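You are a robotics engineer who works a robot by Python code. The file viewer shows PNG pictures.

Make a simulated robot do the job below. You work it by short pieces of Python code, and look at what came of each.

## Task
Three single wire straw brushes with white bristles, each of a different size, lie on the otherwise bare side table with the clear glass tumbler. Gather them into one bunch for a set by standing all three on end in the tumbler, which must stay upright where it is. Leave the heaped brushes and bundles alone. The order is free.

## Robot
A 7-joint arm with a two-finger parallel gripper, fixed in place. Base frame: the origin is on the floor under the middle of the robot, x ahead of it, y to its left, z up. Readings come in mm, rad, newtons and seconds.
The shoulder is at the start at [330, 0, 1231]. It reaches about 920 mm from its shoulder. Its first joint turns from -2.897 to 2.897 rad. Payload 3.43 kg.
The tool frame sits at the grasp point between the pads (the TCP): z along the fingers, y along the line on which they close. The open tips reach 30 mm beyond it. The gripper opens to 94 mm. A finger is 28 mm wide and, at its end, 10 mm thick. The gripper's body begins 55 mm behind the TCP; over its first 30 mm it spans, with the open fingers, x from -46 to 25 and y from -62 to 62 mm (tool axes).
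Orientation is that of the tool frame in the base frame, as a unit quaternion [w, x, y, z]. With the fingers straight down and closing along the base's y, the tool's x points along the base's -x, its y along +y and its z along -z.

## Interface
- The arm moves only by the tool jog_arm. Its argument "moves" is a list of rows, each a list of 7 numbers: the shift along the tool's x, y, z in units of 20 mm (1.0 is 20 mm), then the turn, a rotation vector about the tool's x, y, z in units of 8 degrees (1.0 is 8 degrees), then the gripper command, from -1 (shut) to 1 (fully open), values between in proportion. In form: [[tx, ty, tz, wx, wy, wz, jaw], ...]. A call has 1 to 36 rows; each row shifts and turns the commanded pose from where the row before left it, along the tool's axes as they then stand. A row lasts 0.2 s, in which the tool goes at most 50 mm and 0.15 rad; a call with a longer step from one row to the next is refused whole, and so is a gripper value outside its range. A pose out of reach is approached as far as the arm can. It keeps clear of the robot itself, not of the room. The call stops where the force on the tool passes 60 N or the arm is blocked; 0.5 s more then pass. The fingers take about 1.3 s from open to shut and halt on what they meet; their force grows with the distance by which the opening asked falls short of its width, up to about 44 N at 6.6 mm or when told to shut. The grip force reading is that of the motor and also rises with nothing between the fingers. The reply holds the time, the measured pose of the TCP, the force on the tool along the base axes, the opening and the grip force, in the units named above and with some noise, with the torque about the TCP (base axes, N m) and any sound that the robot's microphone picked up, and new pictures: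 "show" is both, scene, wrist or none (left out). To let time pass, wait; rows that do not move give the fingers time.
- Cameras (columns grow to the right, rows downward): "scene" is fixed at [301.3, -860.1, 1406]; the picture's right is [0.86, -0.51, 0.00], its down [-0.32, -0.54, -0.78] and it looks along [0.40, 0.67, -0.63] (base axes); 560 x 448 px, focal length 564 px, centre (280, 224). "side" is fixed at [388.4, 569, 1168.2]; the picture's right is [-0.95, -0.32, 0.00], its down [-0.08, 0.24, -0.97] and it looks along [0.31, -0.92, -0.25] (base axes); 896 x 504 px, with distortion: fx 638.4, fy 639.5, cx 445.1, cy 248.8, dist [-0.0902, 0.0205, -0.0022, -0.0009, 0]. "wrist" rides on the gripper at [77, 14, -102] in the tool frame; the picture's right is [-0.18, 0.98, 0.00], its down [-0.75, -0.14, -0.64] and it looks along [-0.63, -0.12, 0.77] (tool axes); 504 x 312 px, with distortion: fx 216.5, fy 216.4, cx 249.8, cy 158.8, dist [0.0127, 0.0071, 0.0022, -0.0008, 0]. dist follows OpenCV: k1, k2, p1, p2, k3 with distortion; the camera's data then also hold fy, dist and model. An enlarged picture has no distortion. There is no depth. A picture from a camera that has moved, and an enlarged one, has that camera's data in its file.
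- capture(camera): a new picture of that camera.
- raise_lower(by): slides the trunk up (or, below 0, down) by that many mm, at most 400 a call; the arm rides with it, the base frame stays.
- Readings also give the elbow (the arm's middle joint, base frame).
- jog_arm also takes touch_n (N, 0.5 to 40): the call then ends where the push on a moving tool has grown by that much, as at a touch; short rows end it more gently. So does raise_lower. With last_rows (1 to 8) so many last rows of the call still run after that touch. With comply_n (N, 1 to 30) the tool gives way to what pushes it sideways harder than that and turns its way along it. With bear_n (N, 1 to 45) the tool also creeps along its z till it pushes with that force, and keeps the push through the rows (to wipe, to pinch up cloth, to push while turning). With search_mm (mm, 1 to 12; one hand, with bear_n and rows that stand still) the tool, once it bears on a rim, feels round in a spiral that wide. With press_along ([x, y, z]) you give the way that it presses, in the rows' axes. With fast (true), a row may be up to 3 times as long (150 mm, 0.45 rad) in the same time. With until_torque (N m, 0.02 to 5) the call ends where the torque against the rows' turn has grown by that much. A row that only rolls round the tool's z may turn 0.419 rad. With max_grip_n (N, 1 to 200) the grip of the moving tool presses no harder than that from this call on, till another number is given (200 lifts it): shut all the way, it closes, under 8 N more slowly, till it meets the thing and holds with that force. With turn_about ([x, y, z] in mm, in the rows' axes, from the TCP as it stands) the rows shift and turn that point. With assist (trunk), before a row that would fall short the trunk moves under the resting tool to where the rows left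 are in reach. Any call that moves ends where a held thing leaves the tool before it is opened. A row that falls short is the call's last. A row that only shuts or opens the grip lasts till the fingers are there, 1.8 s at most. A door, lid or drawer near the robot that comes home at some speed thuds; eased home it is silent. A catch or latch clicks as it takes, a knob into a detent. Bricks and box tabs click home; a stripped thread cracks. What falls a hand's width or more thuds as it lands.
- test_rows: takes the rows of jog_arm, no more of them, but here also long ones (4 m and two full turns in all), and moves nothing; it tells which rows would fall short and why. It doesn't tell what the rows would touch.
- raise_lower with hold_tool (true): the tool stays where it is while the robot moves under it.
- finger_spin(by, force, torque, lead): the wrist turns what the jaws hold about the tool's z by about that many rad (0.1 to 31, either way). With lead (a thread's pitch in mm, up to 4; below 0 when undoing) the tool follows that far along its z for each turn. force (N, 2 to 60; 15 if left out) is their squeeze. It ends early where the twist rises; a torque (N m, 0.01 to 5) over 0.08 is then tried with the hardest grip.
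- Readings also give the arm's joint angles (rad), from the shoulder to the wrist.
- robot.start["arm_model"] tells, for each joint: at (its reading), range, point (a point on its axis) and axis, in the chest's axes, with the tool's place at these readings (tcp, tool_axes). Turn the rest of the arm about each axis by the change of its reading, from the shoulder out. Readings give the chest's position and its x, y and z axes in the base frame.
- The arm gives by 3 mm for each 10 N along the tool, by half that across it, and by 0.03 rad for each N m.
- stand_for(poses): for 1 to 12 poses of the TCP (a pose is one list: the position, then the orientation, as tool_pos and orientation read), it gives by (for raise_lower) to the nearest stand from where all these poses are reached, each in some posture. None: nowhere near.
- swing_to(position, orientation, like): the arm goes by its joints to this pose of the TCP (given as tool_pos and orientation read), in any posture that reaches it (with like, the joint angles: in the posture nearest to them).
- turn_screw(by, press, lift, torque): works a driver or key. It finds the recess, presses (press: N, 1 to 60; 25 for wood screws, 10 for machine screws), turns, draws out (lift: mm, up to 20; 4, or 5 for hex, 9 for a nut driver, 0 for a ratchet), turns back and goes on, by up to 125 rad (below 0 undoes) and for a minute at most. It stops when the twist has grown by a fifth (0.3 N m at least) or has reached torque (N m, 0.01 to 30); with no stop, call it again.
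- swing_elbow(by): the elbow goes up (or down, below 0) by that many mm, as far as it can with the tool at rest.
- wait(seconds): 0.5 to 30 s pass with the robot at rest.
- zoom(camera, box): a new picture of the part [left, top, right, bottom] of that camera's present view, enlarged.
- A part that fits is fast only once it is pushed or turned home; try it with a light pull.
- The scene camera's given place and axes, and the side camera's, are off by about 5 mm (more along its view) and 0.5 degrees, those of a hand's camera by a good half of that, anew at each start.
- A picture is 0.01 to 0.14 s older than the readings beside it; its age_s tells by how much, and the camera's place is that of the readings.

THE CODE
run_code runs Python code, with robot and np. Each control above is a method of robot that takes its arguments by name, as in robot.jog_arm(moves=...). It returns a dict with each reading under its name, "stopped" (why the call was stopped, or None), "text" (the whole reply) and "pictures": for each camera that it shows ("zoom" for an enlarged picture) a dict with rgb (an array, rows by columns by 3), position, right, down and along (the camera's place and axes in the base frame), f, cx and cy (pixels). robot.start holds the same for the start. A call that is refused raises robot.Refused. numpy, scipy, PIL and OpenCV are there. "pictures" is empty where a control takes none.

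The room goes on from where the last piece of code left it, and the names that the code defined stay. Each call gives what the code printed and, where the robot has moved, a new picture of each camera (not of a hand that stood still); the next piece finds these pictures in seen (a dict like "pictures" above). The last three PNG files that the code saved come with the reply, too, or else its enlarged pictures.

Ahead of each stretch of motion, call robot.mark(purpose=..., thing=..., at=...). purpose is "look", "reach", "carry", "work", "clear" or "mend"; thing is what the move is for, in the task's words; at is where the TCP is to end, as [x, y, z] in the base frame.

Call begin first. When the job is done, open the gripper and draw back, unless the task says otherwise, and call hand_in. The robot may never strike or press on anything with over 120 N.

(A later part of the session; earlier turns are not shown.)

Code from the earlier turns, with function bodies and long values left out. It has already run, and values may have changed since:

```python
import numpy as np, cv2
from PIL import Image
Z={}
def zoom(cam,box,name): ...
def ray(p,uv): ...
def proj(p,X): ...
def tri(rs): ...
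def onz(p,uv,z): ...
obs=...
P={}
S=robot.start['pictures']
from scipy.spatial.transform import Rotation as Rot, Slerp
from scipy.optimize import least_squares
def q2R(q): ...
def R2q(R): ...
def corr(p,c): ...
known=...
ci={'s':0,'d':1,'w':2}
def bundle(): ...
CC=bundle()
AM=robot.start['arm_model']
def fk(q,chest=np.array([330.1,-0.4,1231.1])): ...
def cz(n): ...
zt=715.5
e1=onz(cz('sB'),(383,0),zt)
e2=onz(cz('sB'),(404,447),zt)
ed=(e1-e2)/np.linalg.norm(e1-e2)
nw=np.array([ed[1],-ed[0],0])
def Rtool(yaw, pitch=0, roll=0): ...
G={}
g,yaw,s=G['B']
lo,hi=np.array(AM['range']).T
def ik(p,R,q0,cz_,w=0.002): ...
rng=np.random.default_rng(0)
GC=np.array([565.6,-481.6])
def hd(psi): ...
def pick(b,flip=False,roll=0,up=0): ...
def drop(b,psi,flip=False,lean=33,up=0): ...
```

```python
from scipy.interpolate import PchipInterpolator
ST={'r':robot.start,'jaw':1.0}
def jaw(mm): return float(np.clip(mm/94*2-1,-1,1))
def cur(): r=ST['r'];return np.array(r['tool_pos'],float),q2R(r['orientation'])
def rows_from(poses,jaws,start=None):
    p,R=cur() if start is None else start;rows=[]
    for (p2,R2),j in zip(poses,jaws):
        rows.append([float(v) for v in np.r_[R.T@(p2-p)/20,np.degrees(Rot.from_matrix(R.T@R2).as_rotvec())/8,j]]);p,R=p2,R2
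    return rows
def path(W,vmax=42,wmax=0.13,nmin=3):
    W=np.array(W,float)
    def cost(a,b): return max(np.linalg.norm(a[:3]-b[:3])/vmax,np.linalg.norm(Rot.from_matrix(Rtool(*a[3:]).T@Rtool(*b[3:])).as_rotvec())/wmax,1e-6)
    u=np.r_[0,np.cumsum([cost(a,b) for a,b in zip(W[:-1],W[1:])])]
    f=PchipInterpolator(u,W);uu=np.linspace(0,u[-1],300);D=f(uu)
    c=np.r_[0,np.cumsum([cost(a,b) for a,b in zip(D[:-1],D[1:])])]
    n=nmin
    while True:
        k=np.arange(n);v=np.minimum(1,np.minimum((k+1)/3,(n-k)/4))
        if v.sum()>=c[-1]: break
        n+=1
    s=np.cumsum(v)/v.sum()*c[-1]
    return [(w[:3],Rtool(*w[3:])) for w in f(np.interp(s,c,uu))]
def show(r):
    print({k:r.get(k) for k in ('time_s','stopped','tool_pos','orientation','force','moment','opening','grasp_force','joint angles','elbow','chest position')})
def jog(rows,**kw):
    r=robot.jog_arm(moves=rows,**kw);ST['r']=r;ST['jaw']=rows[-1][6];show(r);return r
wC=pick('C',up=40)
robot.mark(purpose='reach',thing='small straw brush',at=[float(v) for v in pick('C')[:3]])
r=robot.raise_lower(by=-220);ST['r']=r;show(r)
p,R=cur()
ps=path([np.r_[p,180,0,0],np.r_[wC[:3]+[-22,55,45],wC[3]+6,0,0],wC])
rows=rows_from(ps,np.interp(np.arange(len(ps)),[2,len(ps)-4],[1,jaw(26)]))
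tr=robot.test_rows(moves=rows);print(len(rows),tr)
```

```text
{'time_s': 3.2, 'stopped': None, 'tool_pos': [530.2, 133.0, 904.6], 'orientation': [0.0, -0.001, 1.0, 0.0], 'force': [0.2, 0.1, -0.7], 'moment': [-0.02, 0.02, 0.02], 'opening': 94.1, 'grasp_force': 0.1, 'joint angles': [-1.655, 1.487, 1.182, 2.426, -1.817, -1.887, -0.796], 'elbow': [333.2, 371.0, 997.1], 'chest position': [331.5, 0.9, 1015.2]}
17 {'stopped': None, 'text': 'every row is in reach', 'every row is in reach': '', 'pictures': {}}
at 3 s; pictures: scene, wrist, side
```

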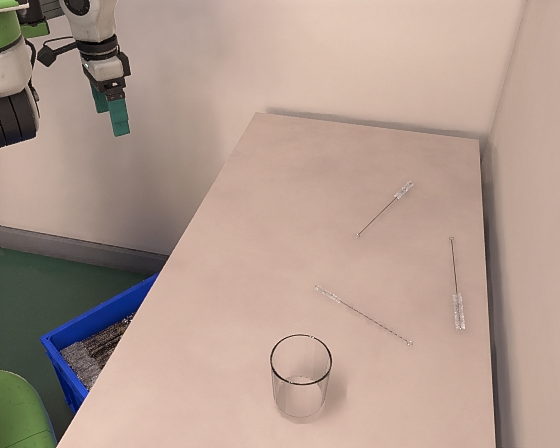

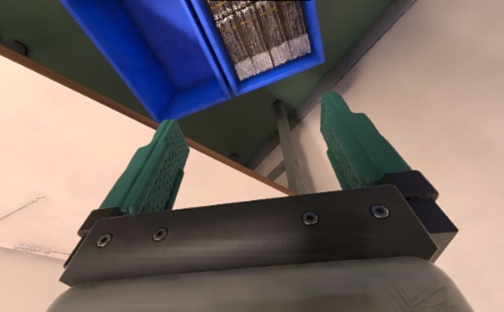

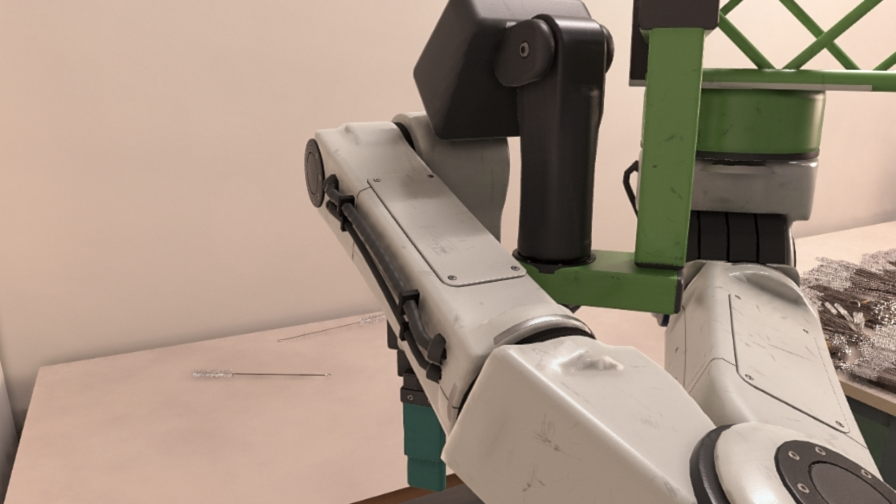

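```python
zoom('scene',[70,70,164,145],'sF2');tF2=cur()
r=jog(rows)
print(wC,R2q(Rtool(*wC[3:])))
zoom('scene',[285,230,425,360],'s1');zoom('wrist',[150,30,350,190],'w4');t4=cur()
zoom('side',[355,280,515,390],'d1')
```

```text
sF2 (448, 560, 3) {'position': array([ 301.3, -860.1, 1406. ]), 'right': array([ 0.861, -0.509,  0.   ]), 'down': array([-0.32 , -0.541, -0.778]), 'along': array([ 0.396,  0.669, -0.629]), 'f': 3361.4, 'cx': 1251.1, 'cy': 918.0, 'age_s': 0.051}
{'time_s': 7.5, 'stopped': None, 'tool_pos': [727.2, -379.5, 785.9], 'orientation': [-0.001, 0.584, 0.812, 0.0], 'force': [-0.6, -0.6, -0.6], 'moment': [0.01, 0.07, -0.01], 'opening': 25.9, 'grasp_force': 0.0, 'joint angles': [0.035, 1.538, 1.585, 1.367, -1.541, -1.552, -0.155], 'elbow': [699.0, -51.4, 997.8], 'chest position': [330.1, -0.4, 1009.9]}
[ 729.531 -377.256  786.5    108.745    0.       0.   ] [0.0, 0.5825104253052771, 0.8128232307277303, 0.0]
s1 (448, 560, 3) {'position': array([ 301.3, -860.1, 1406. ]), 'right': array([ 0.861, -0.509,  0.   ]), 'down': array([-0.32 , -0.541, -0.778]), 'along': array([ 0.396,  0.669, -0.629]), 'f': 1944.4, 'cx': 21.5, 'cy': -20.7, 'age_s': 0.041}
w4 (313, 504, 3) {'position': array([ 718. , -301. ,  886.4]), 'right': array([ 0.99 ,  0.14 , -0.001]), 'down': array([ 0.108, -0.759,  0.642]), 'along': array([ 0.09 , -0.636, -0.766]), 'f': 423.4, 'cx': 251.3, 'cy': 251.5, 'age_s': 0.027}
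d1 (506, 896, 3) {'position': array([ 388.4,  569. , 1168.2]), 'right': array([-0.949, -0.317,  0.   ]), 'down': array([-0.081,  0.242, -0.967]), 'along': array([ 0.306, -0.917, -0.255]), 'f': 2910.8, 'cx': 494.2, 'cy': -142.1, 'age_s': 0.022}
at 7 s; pictures: scene, wrist, side, s1.png, w4.png, d1.png
```

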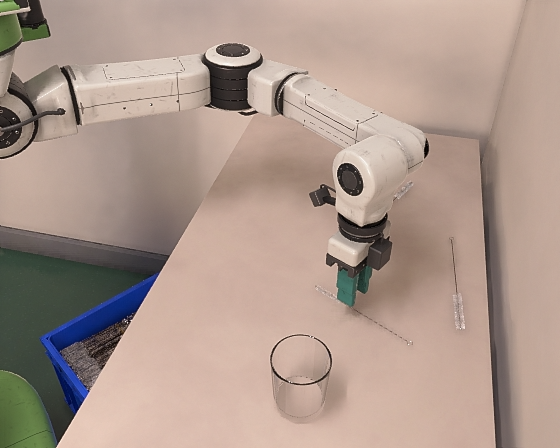

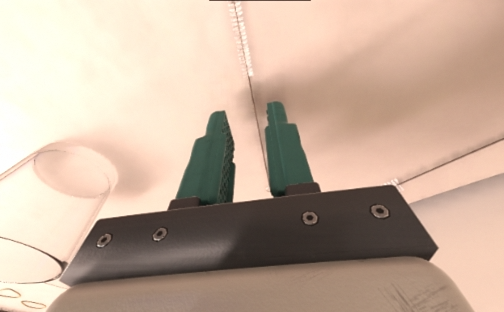

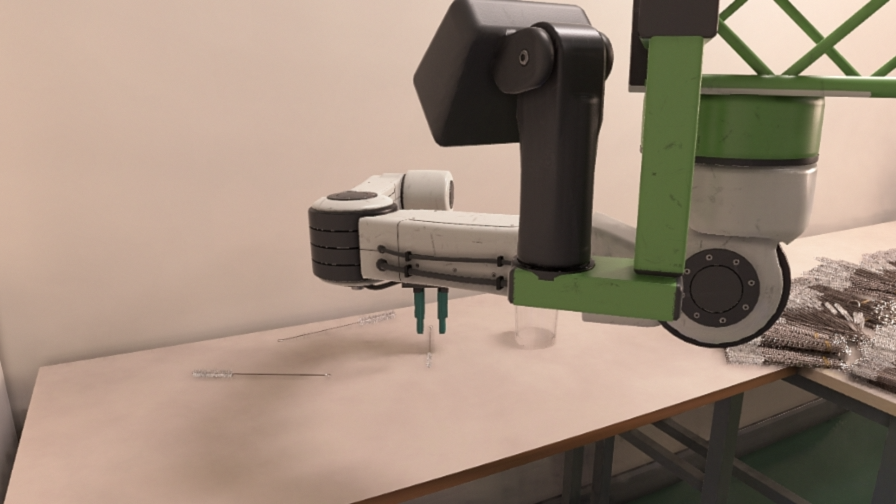

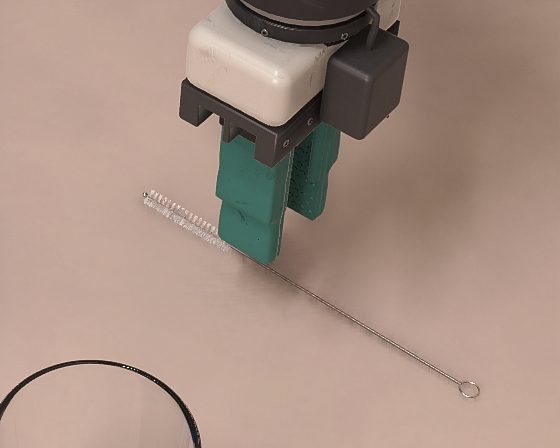

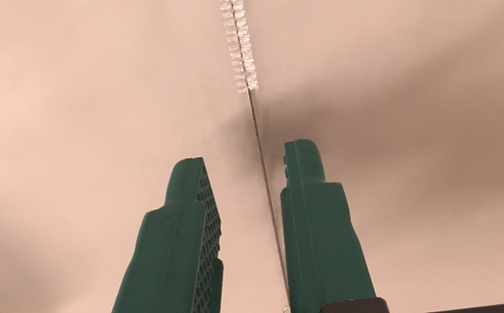

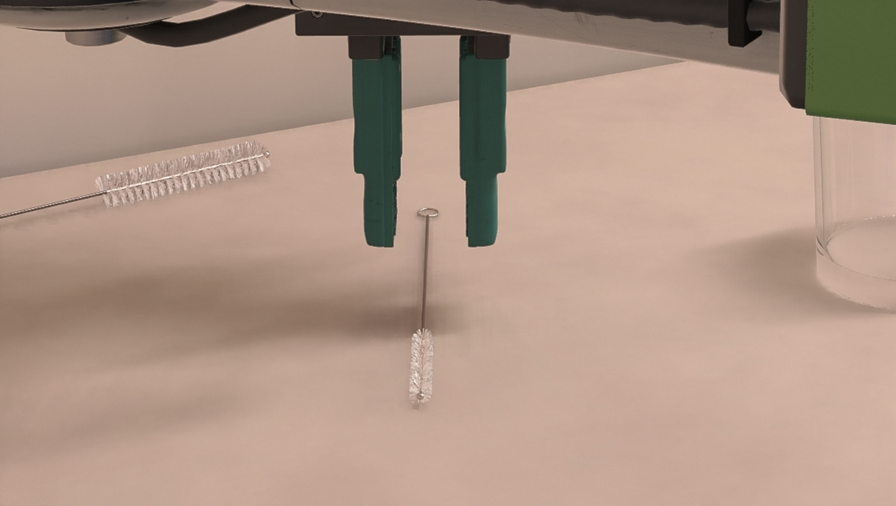

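```python
p4,R4=t4
obs['Cneck'].append(('w4',(248.5,90)))
known.append(('d1',(431.5,247),p4+R4@[12.5,0,30],2.5))
known.append(('w4',(243.5,149.5),p4+R4@[13,0,29.5],2.5))
CC=bundle()
from PIL import ImageDraw
def overlay(n,segs,name,sc=2):
    im=Image.fromarray(Z[n]['rgb']).resize((Z[n]['rgb'].shape[1]*sc,Z[n]['rgb'].shape[0]*sc),Image.LANCZOS);d=ImageDraw.Draw(im)
    for s in segs:
        uv=proj(cz(n),s)*sc;d.line([tuple(x) for x in uv],fill=(255,0,0),width=1)
    im.save(name+'.png')
def tips(p,R,op):
    return [[p+R@[x,sg*(op/2+y),30] for x,y in ((-14,0),(14,0),(14,10),(-14,10),(-14,0))] for sg in (1,-1)]
zoom('wrist',[0,130,130,300],'w5')
overlay('s1',tips(p4,R4,25.9),'o1');overlay('w4',tips(p4,R4,25.9)+[[P['Cloop'],P['Ctip']]],'o2')
print(R4.T@(P['Cneck']-p4),R4.T@(P['Cloop']-p4))
```

```text
cost 20.34140239056711 table 719.4155909424461 1.4992910702663214
[[ 2.598 -2.976  9.88  -0.001  0.006  0.   ]
 [ 0.17   0.051 -0.68  -0.003  0.002  0.   ]
 [-0.283 -2.445  2.699 -0.003 -0.002 -0.003]]
Aloop [ 849.087 -236.346  720.364] [1.401 1.724 1.454]
Atip [1048.304 -160.606  726.15 ] [2.21  1.763 1.607]
Aneck [ 989.074 -183.215  724.525] [2.563 2.479 2.168]
Bloop [ 996.094 -331.662  720.311] [1.973 2.124 1.543]
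Btip [ 846.073 -504.478  727.382] [1.475 2.503 1.514]
Bneck [ 893.951 -446.366  726.654] [2.265 2.967 2.218]
Cloop [ 765.099 -480.5    720.489] [1.217 2.367 1.474]
Ctip [ 706.978 -309.532  724.089] [0.969 1.796 1.373]
Cneck [ 723.425 -357.382  724.101] [1.284 1.815 2.001]
Grim [ 566.453 -479.629  811.364] [1.427 2.737 1.829]
corner [1310.198  -98.511  719.51 ] [3.942 2.541 1.664]
corner2 [922.294 286.428 719.484] [2.549 1.621 1.652]
w5 (313, 504, 3) {'position': array([ 718. , -301. ,  886.4]), 'right': array([ 0.99 ,  0.14 , -0.001]), 'down': array([ 0.108, -0.759,  0.642]), 'along': array([ 0.09 , -0.636, -0.766]), 'f': 404.2, 'cx': 475.7, 'cy': 53.6, 'age_s': 0.027}
[22.07   3.531 61.831] [-107.916    3.871   65.231]
at 7 s; pictures: w5.png, o1.png, o2.png
```

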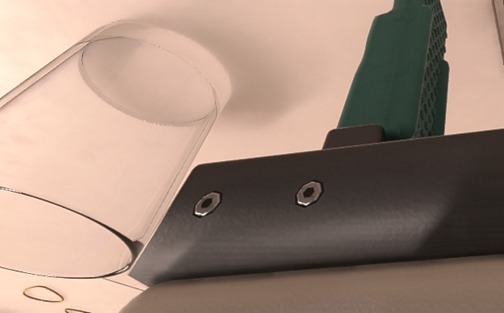

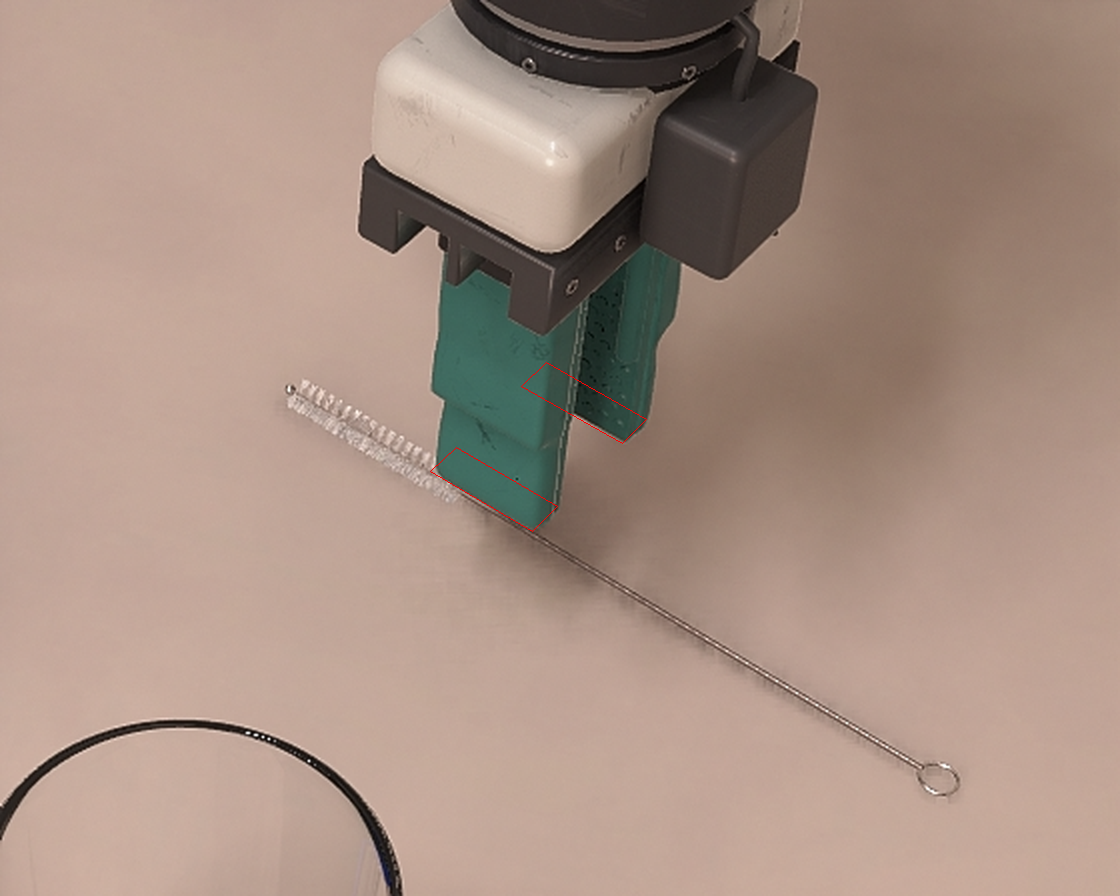

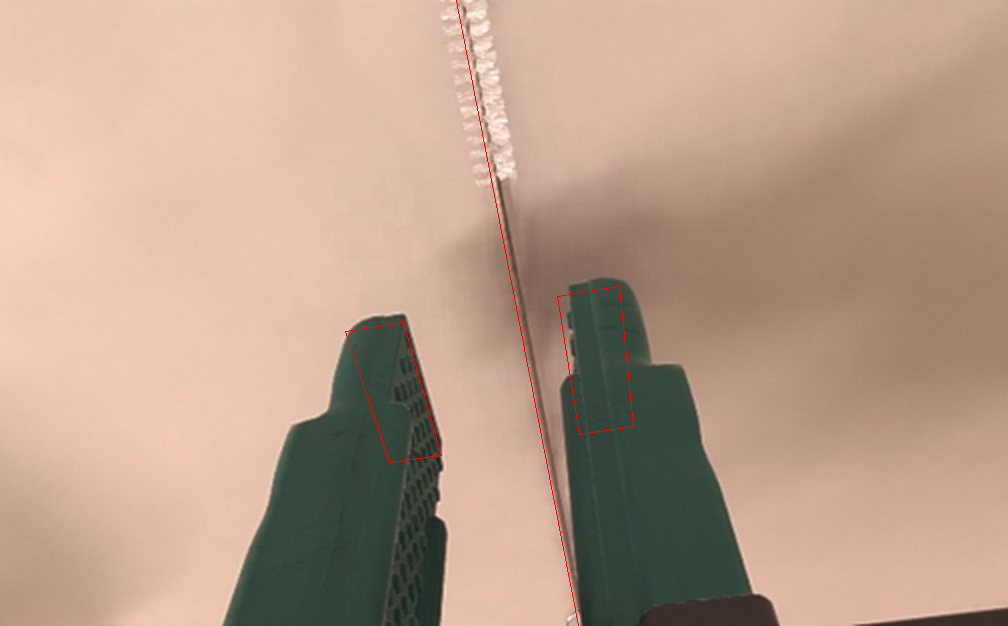

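```python
zt=719.6
p,R=cur()
tg=p+R@[4,4,0];tg[2]=zt+30+4.5
ps=path([np.r_[p,108.6,0,0],np.r_[tg,108.7,0,0]],vmax=18)
r=jog(rows_from(ps,[jaw(20)]*len(ps)))
r=jog([[0,0,0.05,0,0,0,jaw(20)]]*9,touch_n=2.0);print(r['text'])
zoom('side',[385,310,475,375],'d2');zoom('wrist',[190,50,310,170],'w6')
```

```text
{'time_s': 8.9, 'stopped': None, 'tool_pos': [731.3, -374.2, 753.7], 'orientation': [0.0, 0.583, 0.813, 0.0], 'force': [-0.5, 0.2, 0.0], 'moment': [0.01, 0.04, -0.03], 'opening': 20.1, 'grasp_force': 0.1, 'joint angles': [0.024, 1.487, 1.607, 1.36, -1.497, -1.518, -0.143], 'elbow': [698.6, -46.2, 977.2], 'chest position': [330.0, -0.4, 1009.9]}
{'time_s': 10.6, 'stopped': "stopped in row 6: the force on the tool changed by as much as was asked; the commanded pose now lies on the row's line, as far along as the tool got", 'tool_pos': [731.3, -375.4, 749.8], 'orientation': [0.0, 0.583, 0.812, 0.0], 'force': [-0.9, 1.0, 1.7], 'moment': [-0.01, -0.02, 0.0], 'opening': 20.1, 'grasp_force': 0.1, 'joint angles': [0.024, 1.482, 1.609, 1.358, -1.492, -1.515, -0.14], 'elbow': [697.7, -43.1, 976.6], 'chest position': [330.0, -0.4, 1009.9]}
time_s: 10.6
tool_pos: [731.3, -375.4, 749.8]
orientation: [0.0, 0.583, 0.812, 0.0]
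force: [-0.9, 1.0, 1.7]
moment: [-0.01, -0.02, 0.0]
opening: 20.1
grasp_force: 0.1
joint angles: [0.024, 1.482, 1.609, 1.358, -1.492, -1.515, -0.14]
elbow: [697.7, -43.1, 976.6]
joints allow a turn about the tool's z of: [3.142, -2.793]
trunk travel left (down, up): [-206.0, 404.0]
chest position: [330.0, -0.4, 1009.9]
chest axes: [[1.0, 0.0, -0.0002], [0.0, 1.0, 0.0], [0.0002, 0.0, 1.0]]
stopped in row 6: the force on the tool changed by as much as was asked; the commanded pose now lies on the row's line, as far along as the tool got
d2 (506, 896, 3) {'position': array([ 388.4,  569. , 1168.2]), 'right': array([-0.949, -0.317,  0.   ]), 'down': array([-0.081,  0.242, -0.967]), 'along': array([ 0.306, -0.917, -0.255]), 'f': 4927.2, 'cx': 564.8, 'cy': -472.2, 'age_s': 0.037}
w6 (313, 504, 3) {'position': array([ 721.6, -296.1,  852.1]), 'right': array([ 0.99,  0.14, -0.  ]), 'down': array([ 0.107, -0.759,  0.642]), 'along': array([ 0.09 , -0.636, -0.767]), 'f': 564.0, 'cx': 251.3, 'cy': 283.3, 'age_s': 0.042}
at 11 s; pictures: scene, wrist, side, d2.png, w6.png
```

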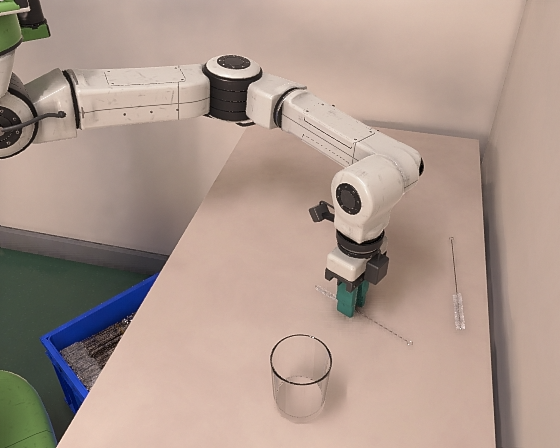

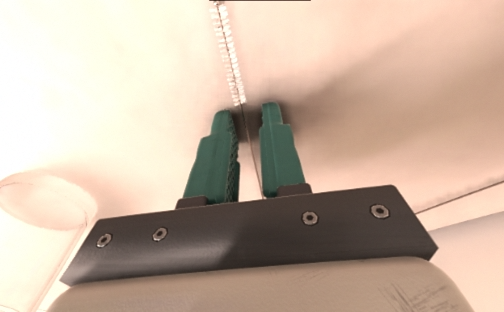

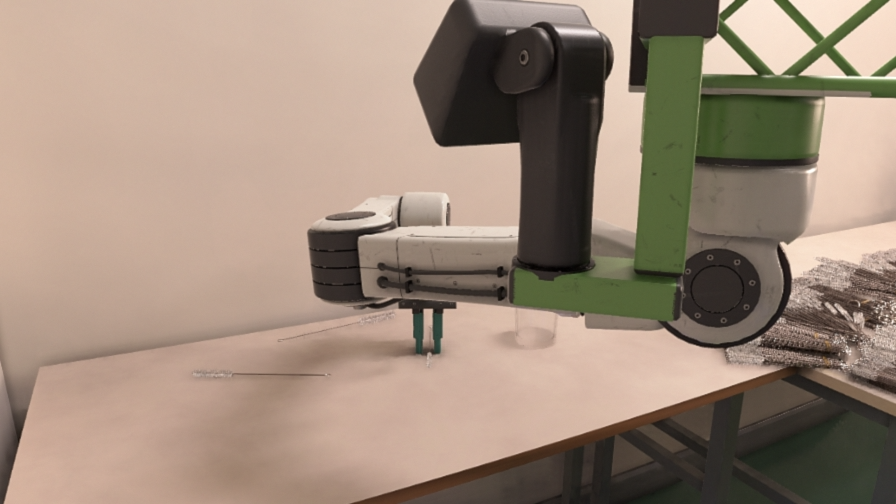

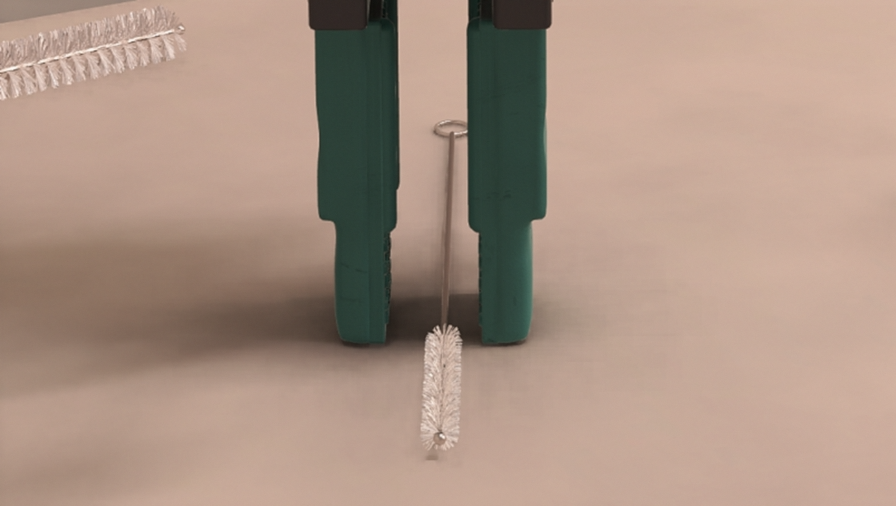

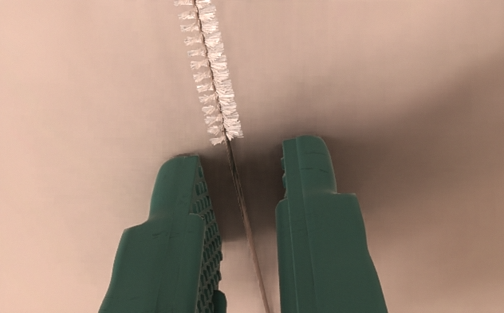

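```python
zt=720.0;ZT=720.0
r=jog([[0,-0.08,-0.035,0,0,0,jaw(20)],[0,0,0,0,0,0,-1],[0,0,0,0,0,0,-1]],max_grip_n=25)
pg,Rg=cur()
zoom('wrist',[190,50,310,170],'w7')
robot.mark(purpose='carry',thing='small straw brush',at=[575.,-490.,846.])
r=jog([[0,0,-0.4,0,0,0,-1],[0,0,-0.9,0,0,0,-1],[0,0,-1.0,0,0,0,-1],[0,0,-0.7,0,0,0,-1]])
zoom('wrist',[190,50,310,170],'w8');zoom('scene',[285,230,425,360],'s2')
```

```text
{'time_s': 12.0, 'stopped': None, 'tool_pos': [730.5, -373.9, 750.7], 'orientation': [0.0, 0.583, 0.812, 0.0], 'force': [0.9, -0.6, 0.0], 'moment': [-0.01, -0.01, 0.01], 'opening': 0.1, 'grasp_force': 13.6, 'joint angles': [0.023, 1.482, 1.607, 1.365, -1.492, -1.517, -0.145], 'elbow': [697.7, -43.1, 976.6], 'chest position': [330.0, -0.4, 1009.9]}
w7 (313, 504, 3) {'position': array([ 720.2, -296.1,  853.7]), 'right': array([ 0.99 ,  0.138, -0.001]), 'down': array([ 0.107, -0.759,  0.642]), 'along': array([ 0.087, -0.636, -0.767]), 'f': 564.0, 'cx': 251.3, 'cy': 283.3, 'age_s': 0.05}
{'time_s': 13.2, 'stopped': None, 'tool_pos': [731.0, -373.1, 810.5], 'orientation': [0.0, 0.583, 0.812, 0.0], 'force': [-0.3, 0.1, -0.6], 'moment': [-0.01, 0.02, -0.03], 'opening': 0.1, 'grasp_force': 13.3, 'joint angles': [0.023, 1.552, 1.529, 1.375, -1.545, -1.607, -0.152], 'elbow': [699.8, -43.4, 1004.9], 'chest position': [330.0, -0.4, 1009.8]}
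w8 (313, 504, 3) {'position': array([ 718.9, -297. ,  913.5]), 'right': array([ 0.99 ,  0.139, -0.001]), 'down': array([ 0.107, -0.76 ,  0.64 ]), 'along': array([ 0.089, -0.634, -0.768]), 'f': 564.0, 'cx': 251.3, 'cy': 283.3, 'age_s': 0.05}
s2 (448, 560, 3) {'position': array([ 301.3, -860.1, 1406. ]), 'right': array([ 0.861, -0.509,  0.   ]), 'down': array([-0.32 , -0.541, -0.778]), 'along': array([ 0.396,  0.669, -0.629]), 'f': 1944.4, 'cx': 21.5, 'cy': -20.7, 'age_s': 0.031}
at 13 s; pictures: scene, wrist, side, w7.png, w8.png, s2.png
```

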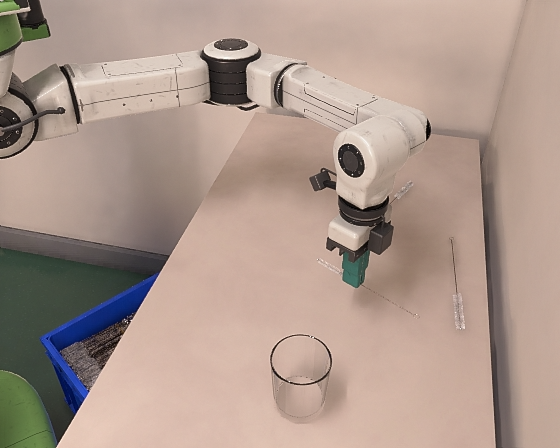

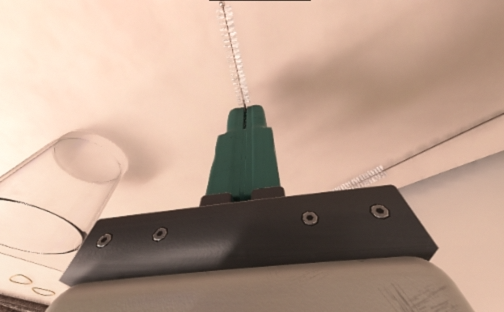

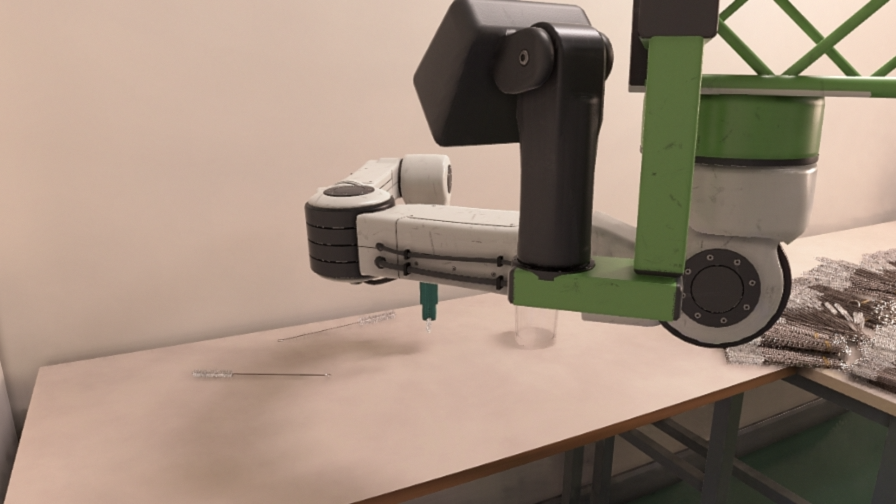

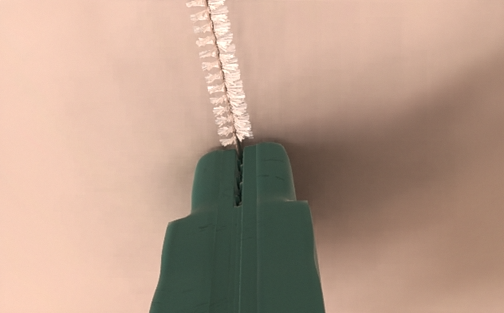

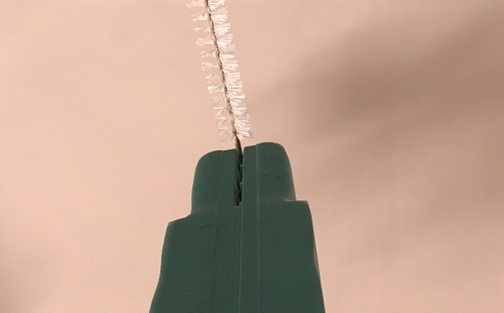

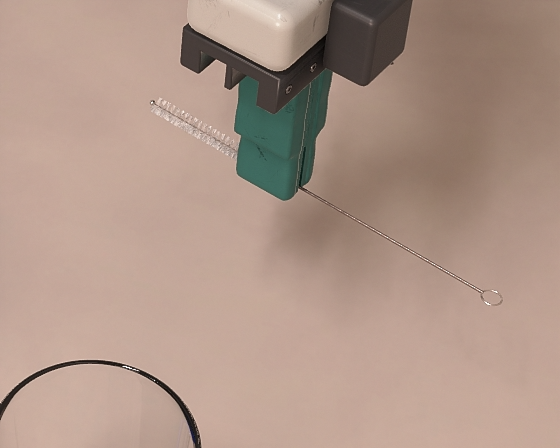

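```python
CC=bundle()
p,R=cur()
def inplane(n,uv,p,R):
    o,d=ray(cz(n),uv);o=R.T@(o-p);d=R.T@d;return o-d*o[1]/d[1]
print('loop,tip in tool',inplane('s2',(491.5,297.5),p,R),inplane('s2',(152.5,102.5),p,R),Rg.T@(P['Cloop']-pg),Rg.T@(P['Ctip']-pg))
pts={}
for n,box,th in (('sG',(120,30,410,265),70),('dG',(310,70,585,163),95)):
    im=Z[n]['rgb'].mean(2);v,u=np.nonzero(im<th);m=(u>box[0])&(u<box[2])&(v>box[1])&(v<box[3]);uv=np.c_[u[m],v[m]]+0.5
    uv=uv[::max(1,len(uv)//400)];pts[n]=[ray(cz(n),x) for x in uv]
def rr(x):
    out=[]
    for n in pts:
        for o,d in pts[n]:
            X=o+d*(x[2]-o[2])/d[2];out.append(np.linalg.norm(X[:2]-x[:2])-x[3])
    return out
s=least_squares(rr,[566,-480,811,38],loss='soft_l1');print('rim',s.x,np.std(s.fun));RIM=s.x
def circ(c,z,r): a=np.linspace(0,2*np.pi,60);return np.c_[c[0]+r*np.cos(a),c[1]+r*np.sin(a),np.full(60,z)]
cs=[circ(RIM,RIM[2],RIM[3]),circ(RIM,720,35.5),circ(RIM,731,33)]
overlay('sG',cs,'o1');overlay('dG',cs,'o2');overlay('w5',cs,'o3')
```

```text
cost 20.40954035575347 table 719.9416594653413 0.47424253972771874
[[ 2.462 -3.123 10.87  -0.001  0.006 -0.   ]
 [ 0.155  0.083 -0.252 -0.003  0.002  0.001]
 [-0.291 -2.459  2.69  -0.003 -0.002 -0.003]]
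Aloop [ 848.776 -235.97   720.857] [1.121 1.393 0.578]
Atip [1047.758 -160.279  726.671] [1.644 1.526 0.769]
Aneck [ 988.6   -182.873  725.035] [2.219 2.299 1.671]
Bloop [ 995.612 -331.176  720.835] [1.483 1.671 0.61 ]
Btip [ 845.762 -503.846  727.88 ] [1.212 1.832 0.695]
Bneck [ 893.586 -445.785  727.156] [2.038 2.518 1.752]
Cloop [ 764.88  -479.907  720.986] [1.063 1.746 0.609]
Ctip [ 706.829 -309.12   724.537] [0.88  1.412 0.645]
Cneck [ 723.318 -357.07   724.555] [1.249 1.607 1.58 ]
Grim [ 566.452 -479.103  811.708] [1.425 2.341 1.574]
corner [1309.352  -98.236  720.046] [3.212 2.43  0.818]
corner2 [921.849 286.318 720.011] [2.248 1.591 0.835]
loop,tip in tool [-111.883    0.      31.179] [69.069  0.    27.753] [-111.435   -1.315   29.714] [68.948 -1.718 26.163]
rim [ 566.674 -478.064  811.682   38.948] 1.2333563714312257
at 13 s; pictures: o1.png, o2.png, o3.png
```

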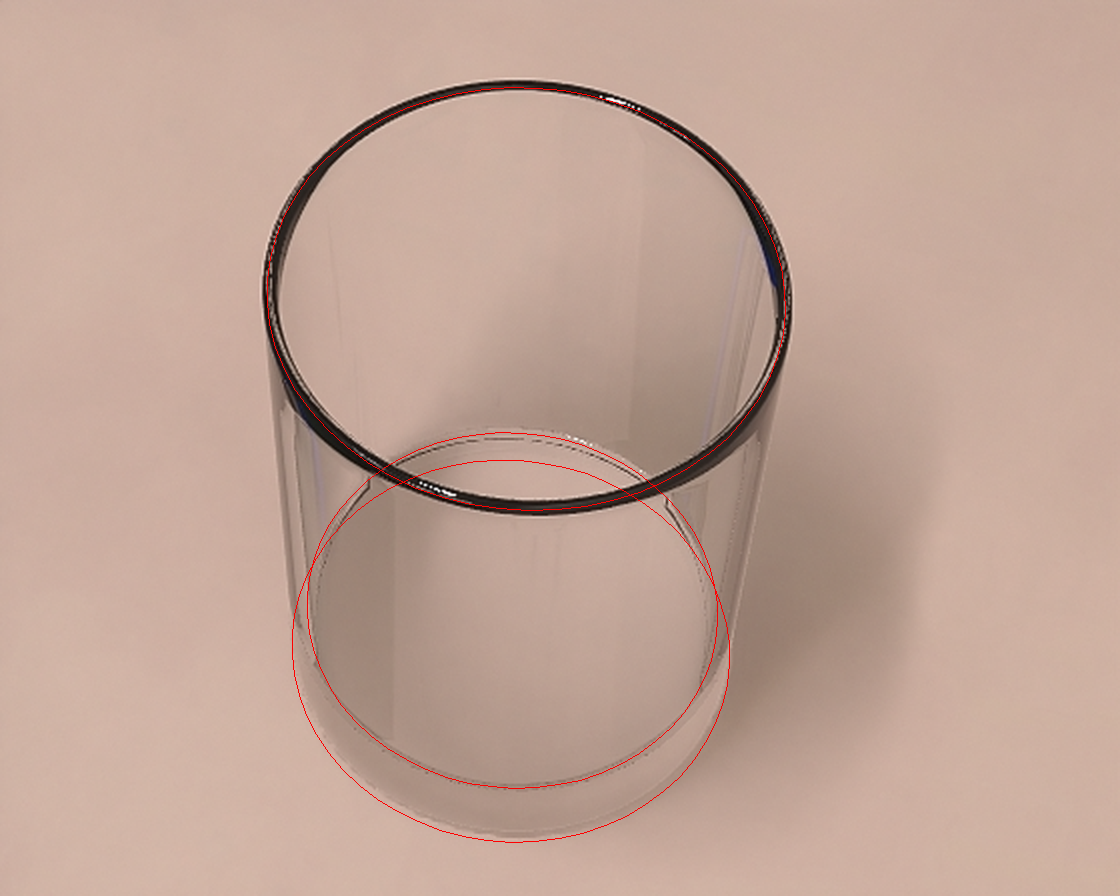

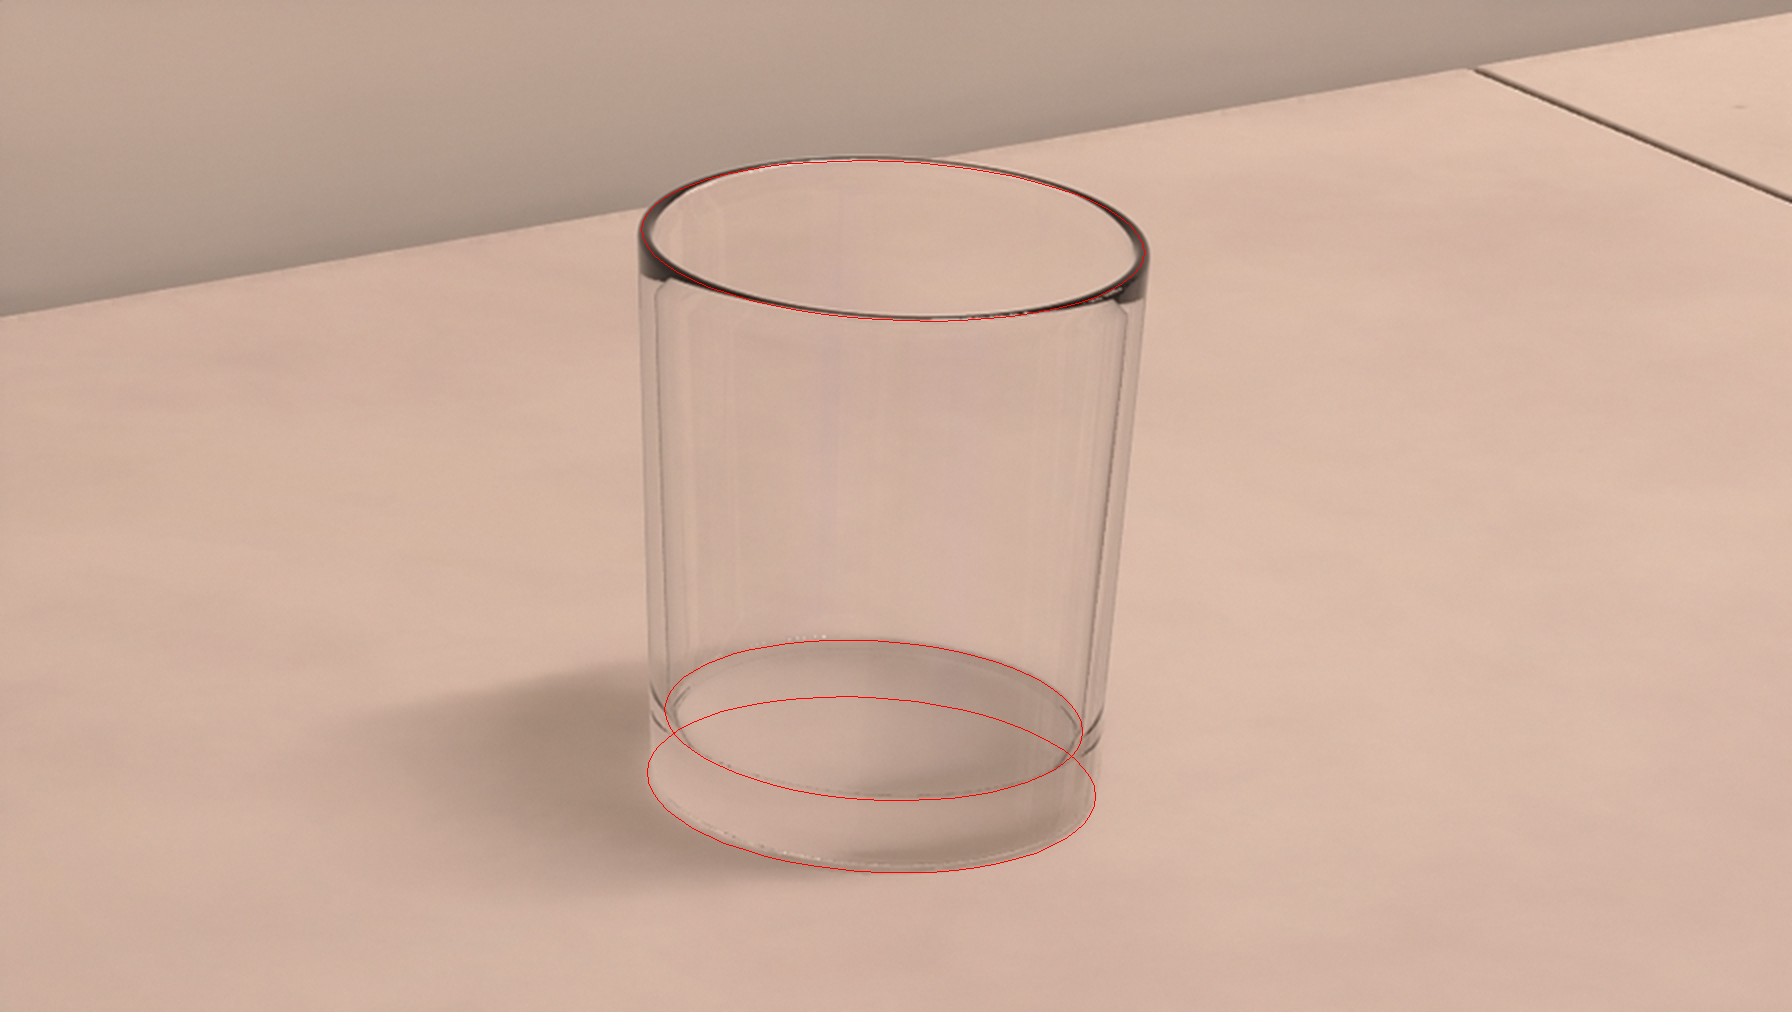

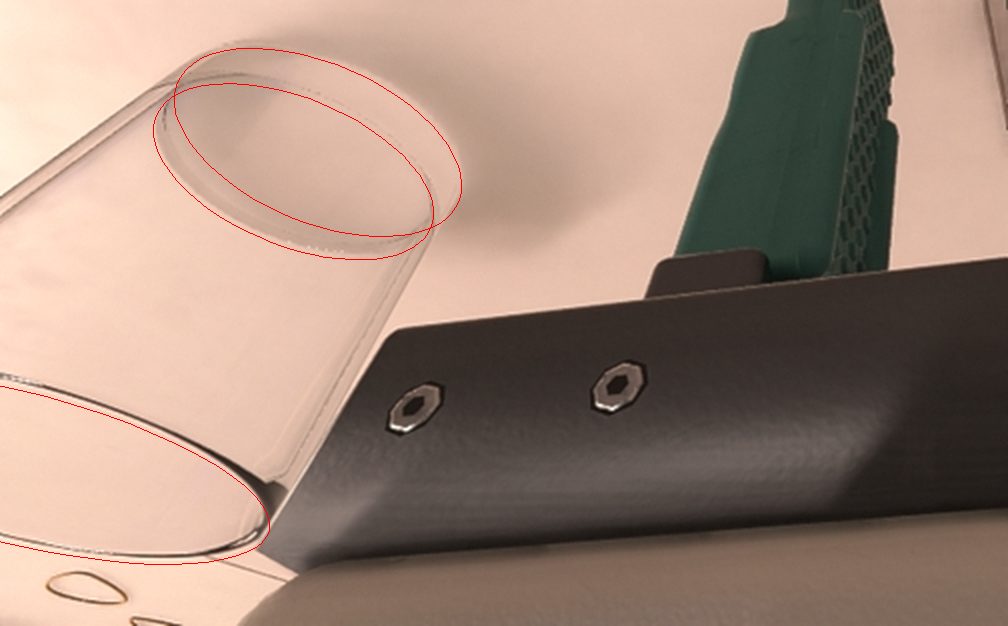

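```python
GC=np.array([566.7,-477.6])
def place(endT,psi,along,lat,z,lean,flip=False):
    e=(psi+180,-(90-lean),0) if flip else (psi,90-lean,0);R=Rtool(*e)
    end=np.r_[GC,z]+along*hd(psi)+lat*hd(psi+90)
    return np.r_[end-R@endT,e]
def trace(ps,*T):
    for p,R in ps:
        print(np.round(p),*[(np.round(p+R@t_),round(np.linalg.norm((p+R@t_)[:2]-GC))) for t_ in T])
endC=np.array([-117,0,30.5]);tipC=np.array([69,0,27.])
p,R=cur()
wpre=place(endC,-50,5,-10,830,32)
w0=np.r_[p,108.7,0,0]
wm=(w0+wpre)/2;wm[2]=935
ps=path([w0,wm,wpre],wmax=0.14);trace(ps,endC,tipC)
rows=rows_from(ps,[-1]*len(ps));tr=robot.test_rows(moves=rows);print(len(rows),tr['text'])
ok=all((p+R@endC)[2]>826 or (np.linalg.norm((p+R@endC)[:2]-GC)>70 and (p+R@endC)[2]>760) for p,R in ps)
if ok and 'every row' in tr['text']:
    r=jog(rows);print(wpre)
    zoom('scene',[215,230,415,430],'s3');zoom('wrist',[150,30,350,230],'w9')
```

```text
[ 729. -375.  816.] (array([ 761., -487.,  784.]), 195) (array([ 709., -309.,  790.]), 221)
[ 724. -380.  827.] (array([ 747., -493.,  791.]), 181) (array([ 710., -311.,  804.]), 220)
[ 717. -386.  844.] (array([ 725., -500.,  802.]), 160) (array([ 713., -315.,  823.]), 218)
[ 711. -393.  859.] (array([ 704., -504.,  813.]), 140) (array([ 715., -321.,  842.]), 216)
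[ 704. -400.  874.] (array([ 683., -507.,  822.]), 120) (array([ 718., -328.,  861.]), 212)
[ 697. -406.  888.] (array([ 664., -508.,  831.]), 102) (array([ 720., -337.,  878.]), 208)
[ 690. -413.  901.] (array([ 646., -507.,  839.]), 84) (array([ 722., -346.,  894.]), 204)
[ 684. -419.  912.] (array([ 629., -504.,  845.]), 67) (array([ 724., -357.,  908.]), 198)
[ 677. -426.  921.] (array([ 614., -500.,  849.]), 52) (array([ 725., -370.,  921.]), 191)
[ 670. -433.  928.] (array([ 600., -496.,  852.]), 38) (array([ 725., -383.,  932.]), 184)
[ 663. -439.  933.] (array([ 589., -491.,  853.]), 26) (array([ 724., -397.,  940.]), 176)
[ 657. -446.  935.] (array([ 580., -486.,  851.]), 16) (array([ 722., -412.,  946.]), 168)
[ 650. -453.  937.] (array([ 572., -481.,  849.]), 7) (array([ 718., -428.,  951.]), 159)
[ 643. -459.  939.] (array([ 567., -476.,  846.]), 1) (array([ 713., -443.,  956.]), 150)
[ 636. -466.  940.] (array([ 563., -473.,  844.]), 6) (array([ 707., -459.,  961.]), 142)
[ 629. -472.  941.] (array([ 560., -470.,  842.]), 10) (array([ 699., -475.,  966.]), 133)
[ 623. -479.  942.] (array([ 559., -469.,  840.]), 12) (array([ 691., -490.,  970.]), 125)
[ 616. -486.  943.] (array([ 559., -469.,  838.]), 12) (array([ 680., -505.,  974.]), 117)
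[ 609. -492.  944.] (array([ 559., -470.,  836.]), 11) (array([ 669., -519.,  978.]), 111)
[ 602. -499.  945.] (array([ 560., -473.,  834.]), 8) (array([ 657., -533.,  982.]), 106)
[ 596. -506.  945.] (array([ 561., -478.,  833.]), 5) (array([ 644., -545.,  985.]), 103)
[ 591. -511.  945.] (array([ 562., -482.,  831.]), 7) (array([ 634., -553.,  987.]), 101)
[ 587. -514.  945.] (array([ 562., -486.,  830.]), 10) (array([ 627., -559.,  989.]), 101)
[ 585. -516.  945.] (array([ 562., -488.,  830.]), 11) (array([ 624., -561.,  990.]), 101)
24 every row is in reach
{'time_s': 18.5, 'stopped': None, 'tool_pos': [583.5, -516.9, 945.2], 'orientation': [0.206, 0.792, -0.368, 0.441], 'force': [-0.1, -0.3, -0.4], 'moment': [0.03, 0.02, -0.01], 'opening': 0.1, 'grasp_force': 13.8, 'joint angles': [0.243, 1.871, 1.524, 1.972, -0.848, -1.335, 1.627], 'elbow': [663.8, -122.7, 1125.1], 'chest position': [330.0, -0.4, 1010.1]}
[ 585.481 -515.539  945.384  -50.      58.       0.   ]
s3 (448, 560, 3) {'position': array([ 301.3, -860.1, 1406. ]), 'right': array([ 0.861, -0.509,  0.   ]), 'down': array([-0.32 , -0.541, -0.778]), 'along': array([ 0.396,  0.669, -0.629]), 'f': 1263.9, 'cx': 201.6, 'cy': -13.4, 'age_s': 0.034}
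w9 (313, 504, 3) {'position': array([ 544.6, -490.3, 1065.8]), 'right': array([-0.814, -0.561, -0.153]), 'down': array([-0.502,  0.81 , -0.302]), 'along': array([ 0.294, -0.169, -0.941]), 'f': 339.0, 'cx': 251.4, 'cy': 201.3, 'age_s': 0.054}
at 19 s; pictures: scene, wrist, side, s3.png, w9.png
```

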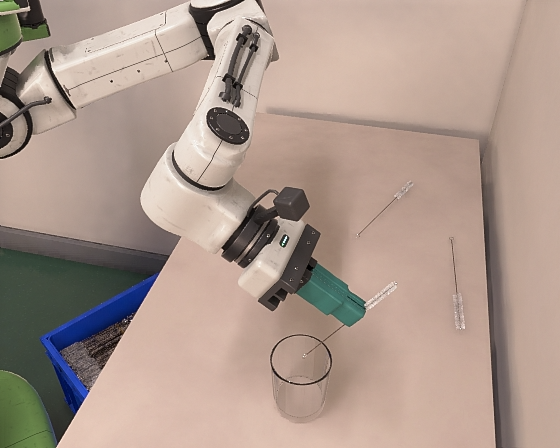

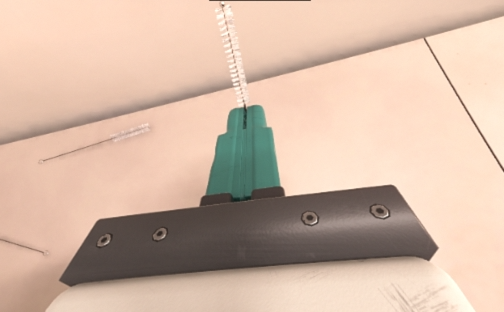

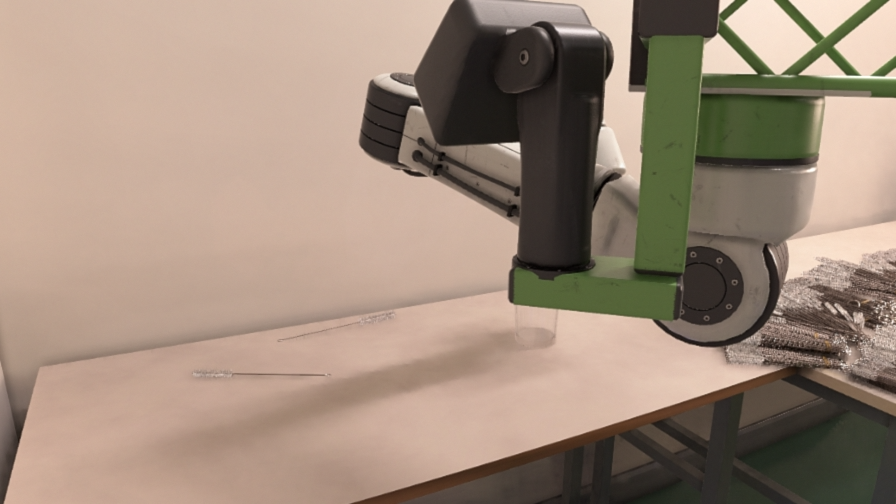

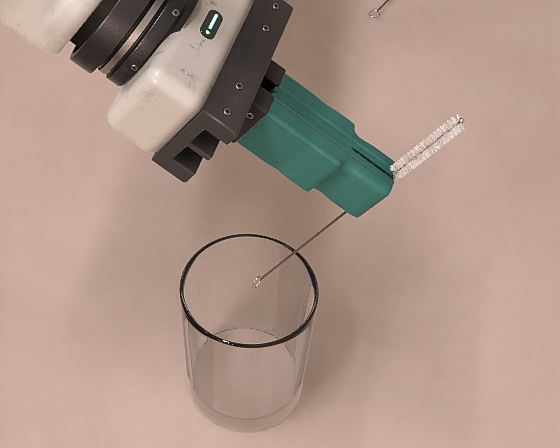

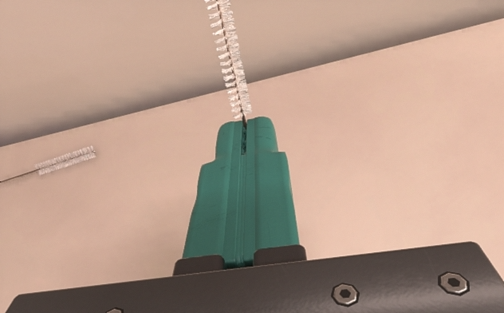

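```python
p,R=cur();uv=proj(cz('s3'),[p+R@endC,p+R@tipC]);print(uv,p+R@endC)
if np.linalg.norm(uv[0]-[253,286])<7:
    wd=place(endC,-50,-24,-9,733,32)
    ps=path([np.r_[p,-50,58,0],wd],vmax=18)
    r=jog(rows_from(ps,[-1]*len(ps)));print(wd)
    p,R=cur();print(p+R@endC)
    zoom('scene',[245,295,385,430],'s4');zoom('side',[477,290,597,360],'d4')
    print(proj(cz('s4'),p+R@endC),proj(cz('d4'),p+R@endC))
```

```text
[[251.415 288.264]
 [459.815 123.872]] [ 560.416 -489.798  829.65 ]
{'time_s': 20.8, 'stopped': None, 'tool_pos': [568.2, -492.5, 850.2], 'orientation': [0.203, 0.794, -0.368, 0.439], 'force': [-0.2, 0.3, 0.3], 'moment': [0.01, 0.01, -0.04], 'opening': 0.1, 'grasp_force': 13.0, 'joint angles': [0.265, 1.733, 1.676, 2.098, -0.634, -1.401, 1.473], 'elbow': [674.4, -131.6, 1065.1], 'chest position': [330.0, -0.5, 1010.1]}
[ 567.606 -492.681  848.384  -50.      58.       0.   ]
[ 544.711 -464.661  734.907]
s4 (448, 560, 3) {'position': array([ 301.3, -860.1, 1406. ]), 'right': array([ 0.861, -0.509,  0.   ]), 'down': array([-0.32 , -0.541, -0.778]), 'along': array([ 0.396,  0.669, -0.629]), 'f': 1872.4, 'cx': 163.9, 'cy': -235.6, 'age_s': 0.035}
d4 (506, 896, 3) {'position': array([ 388.4,  569. , 1168.2]), 'right': array([-0.949, -0.317,  0.   ]), 'down': array([-0.081,  0.242, -0.967]), 'along': array([ 0.306, -0.917, -0.255]), 'f': 4547.7, 'cx': -211.9, 'cy': -293.7, 'age_s': 0.05}
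[[166.147 328.504]] [[514.738 335.179]]
at 21 s; pictures: scene, wrist, side, s4.png, d4.png
```

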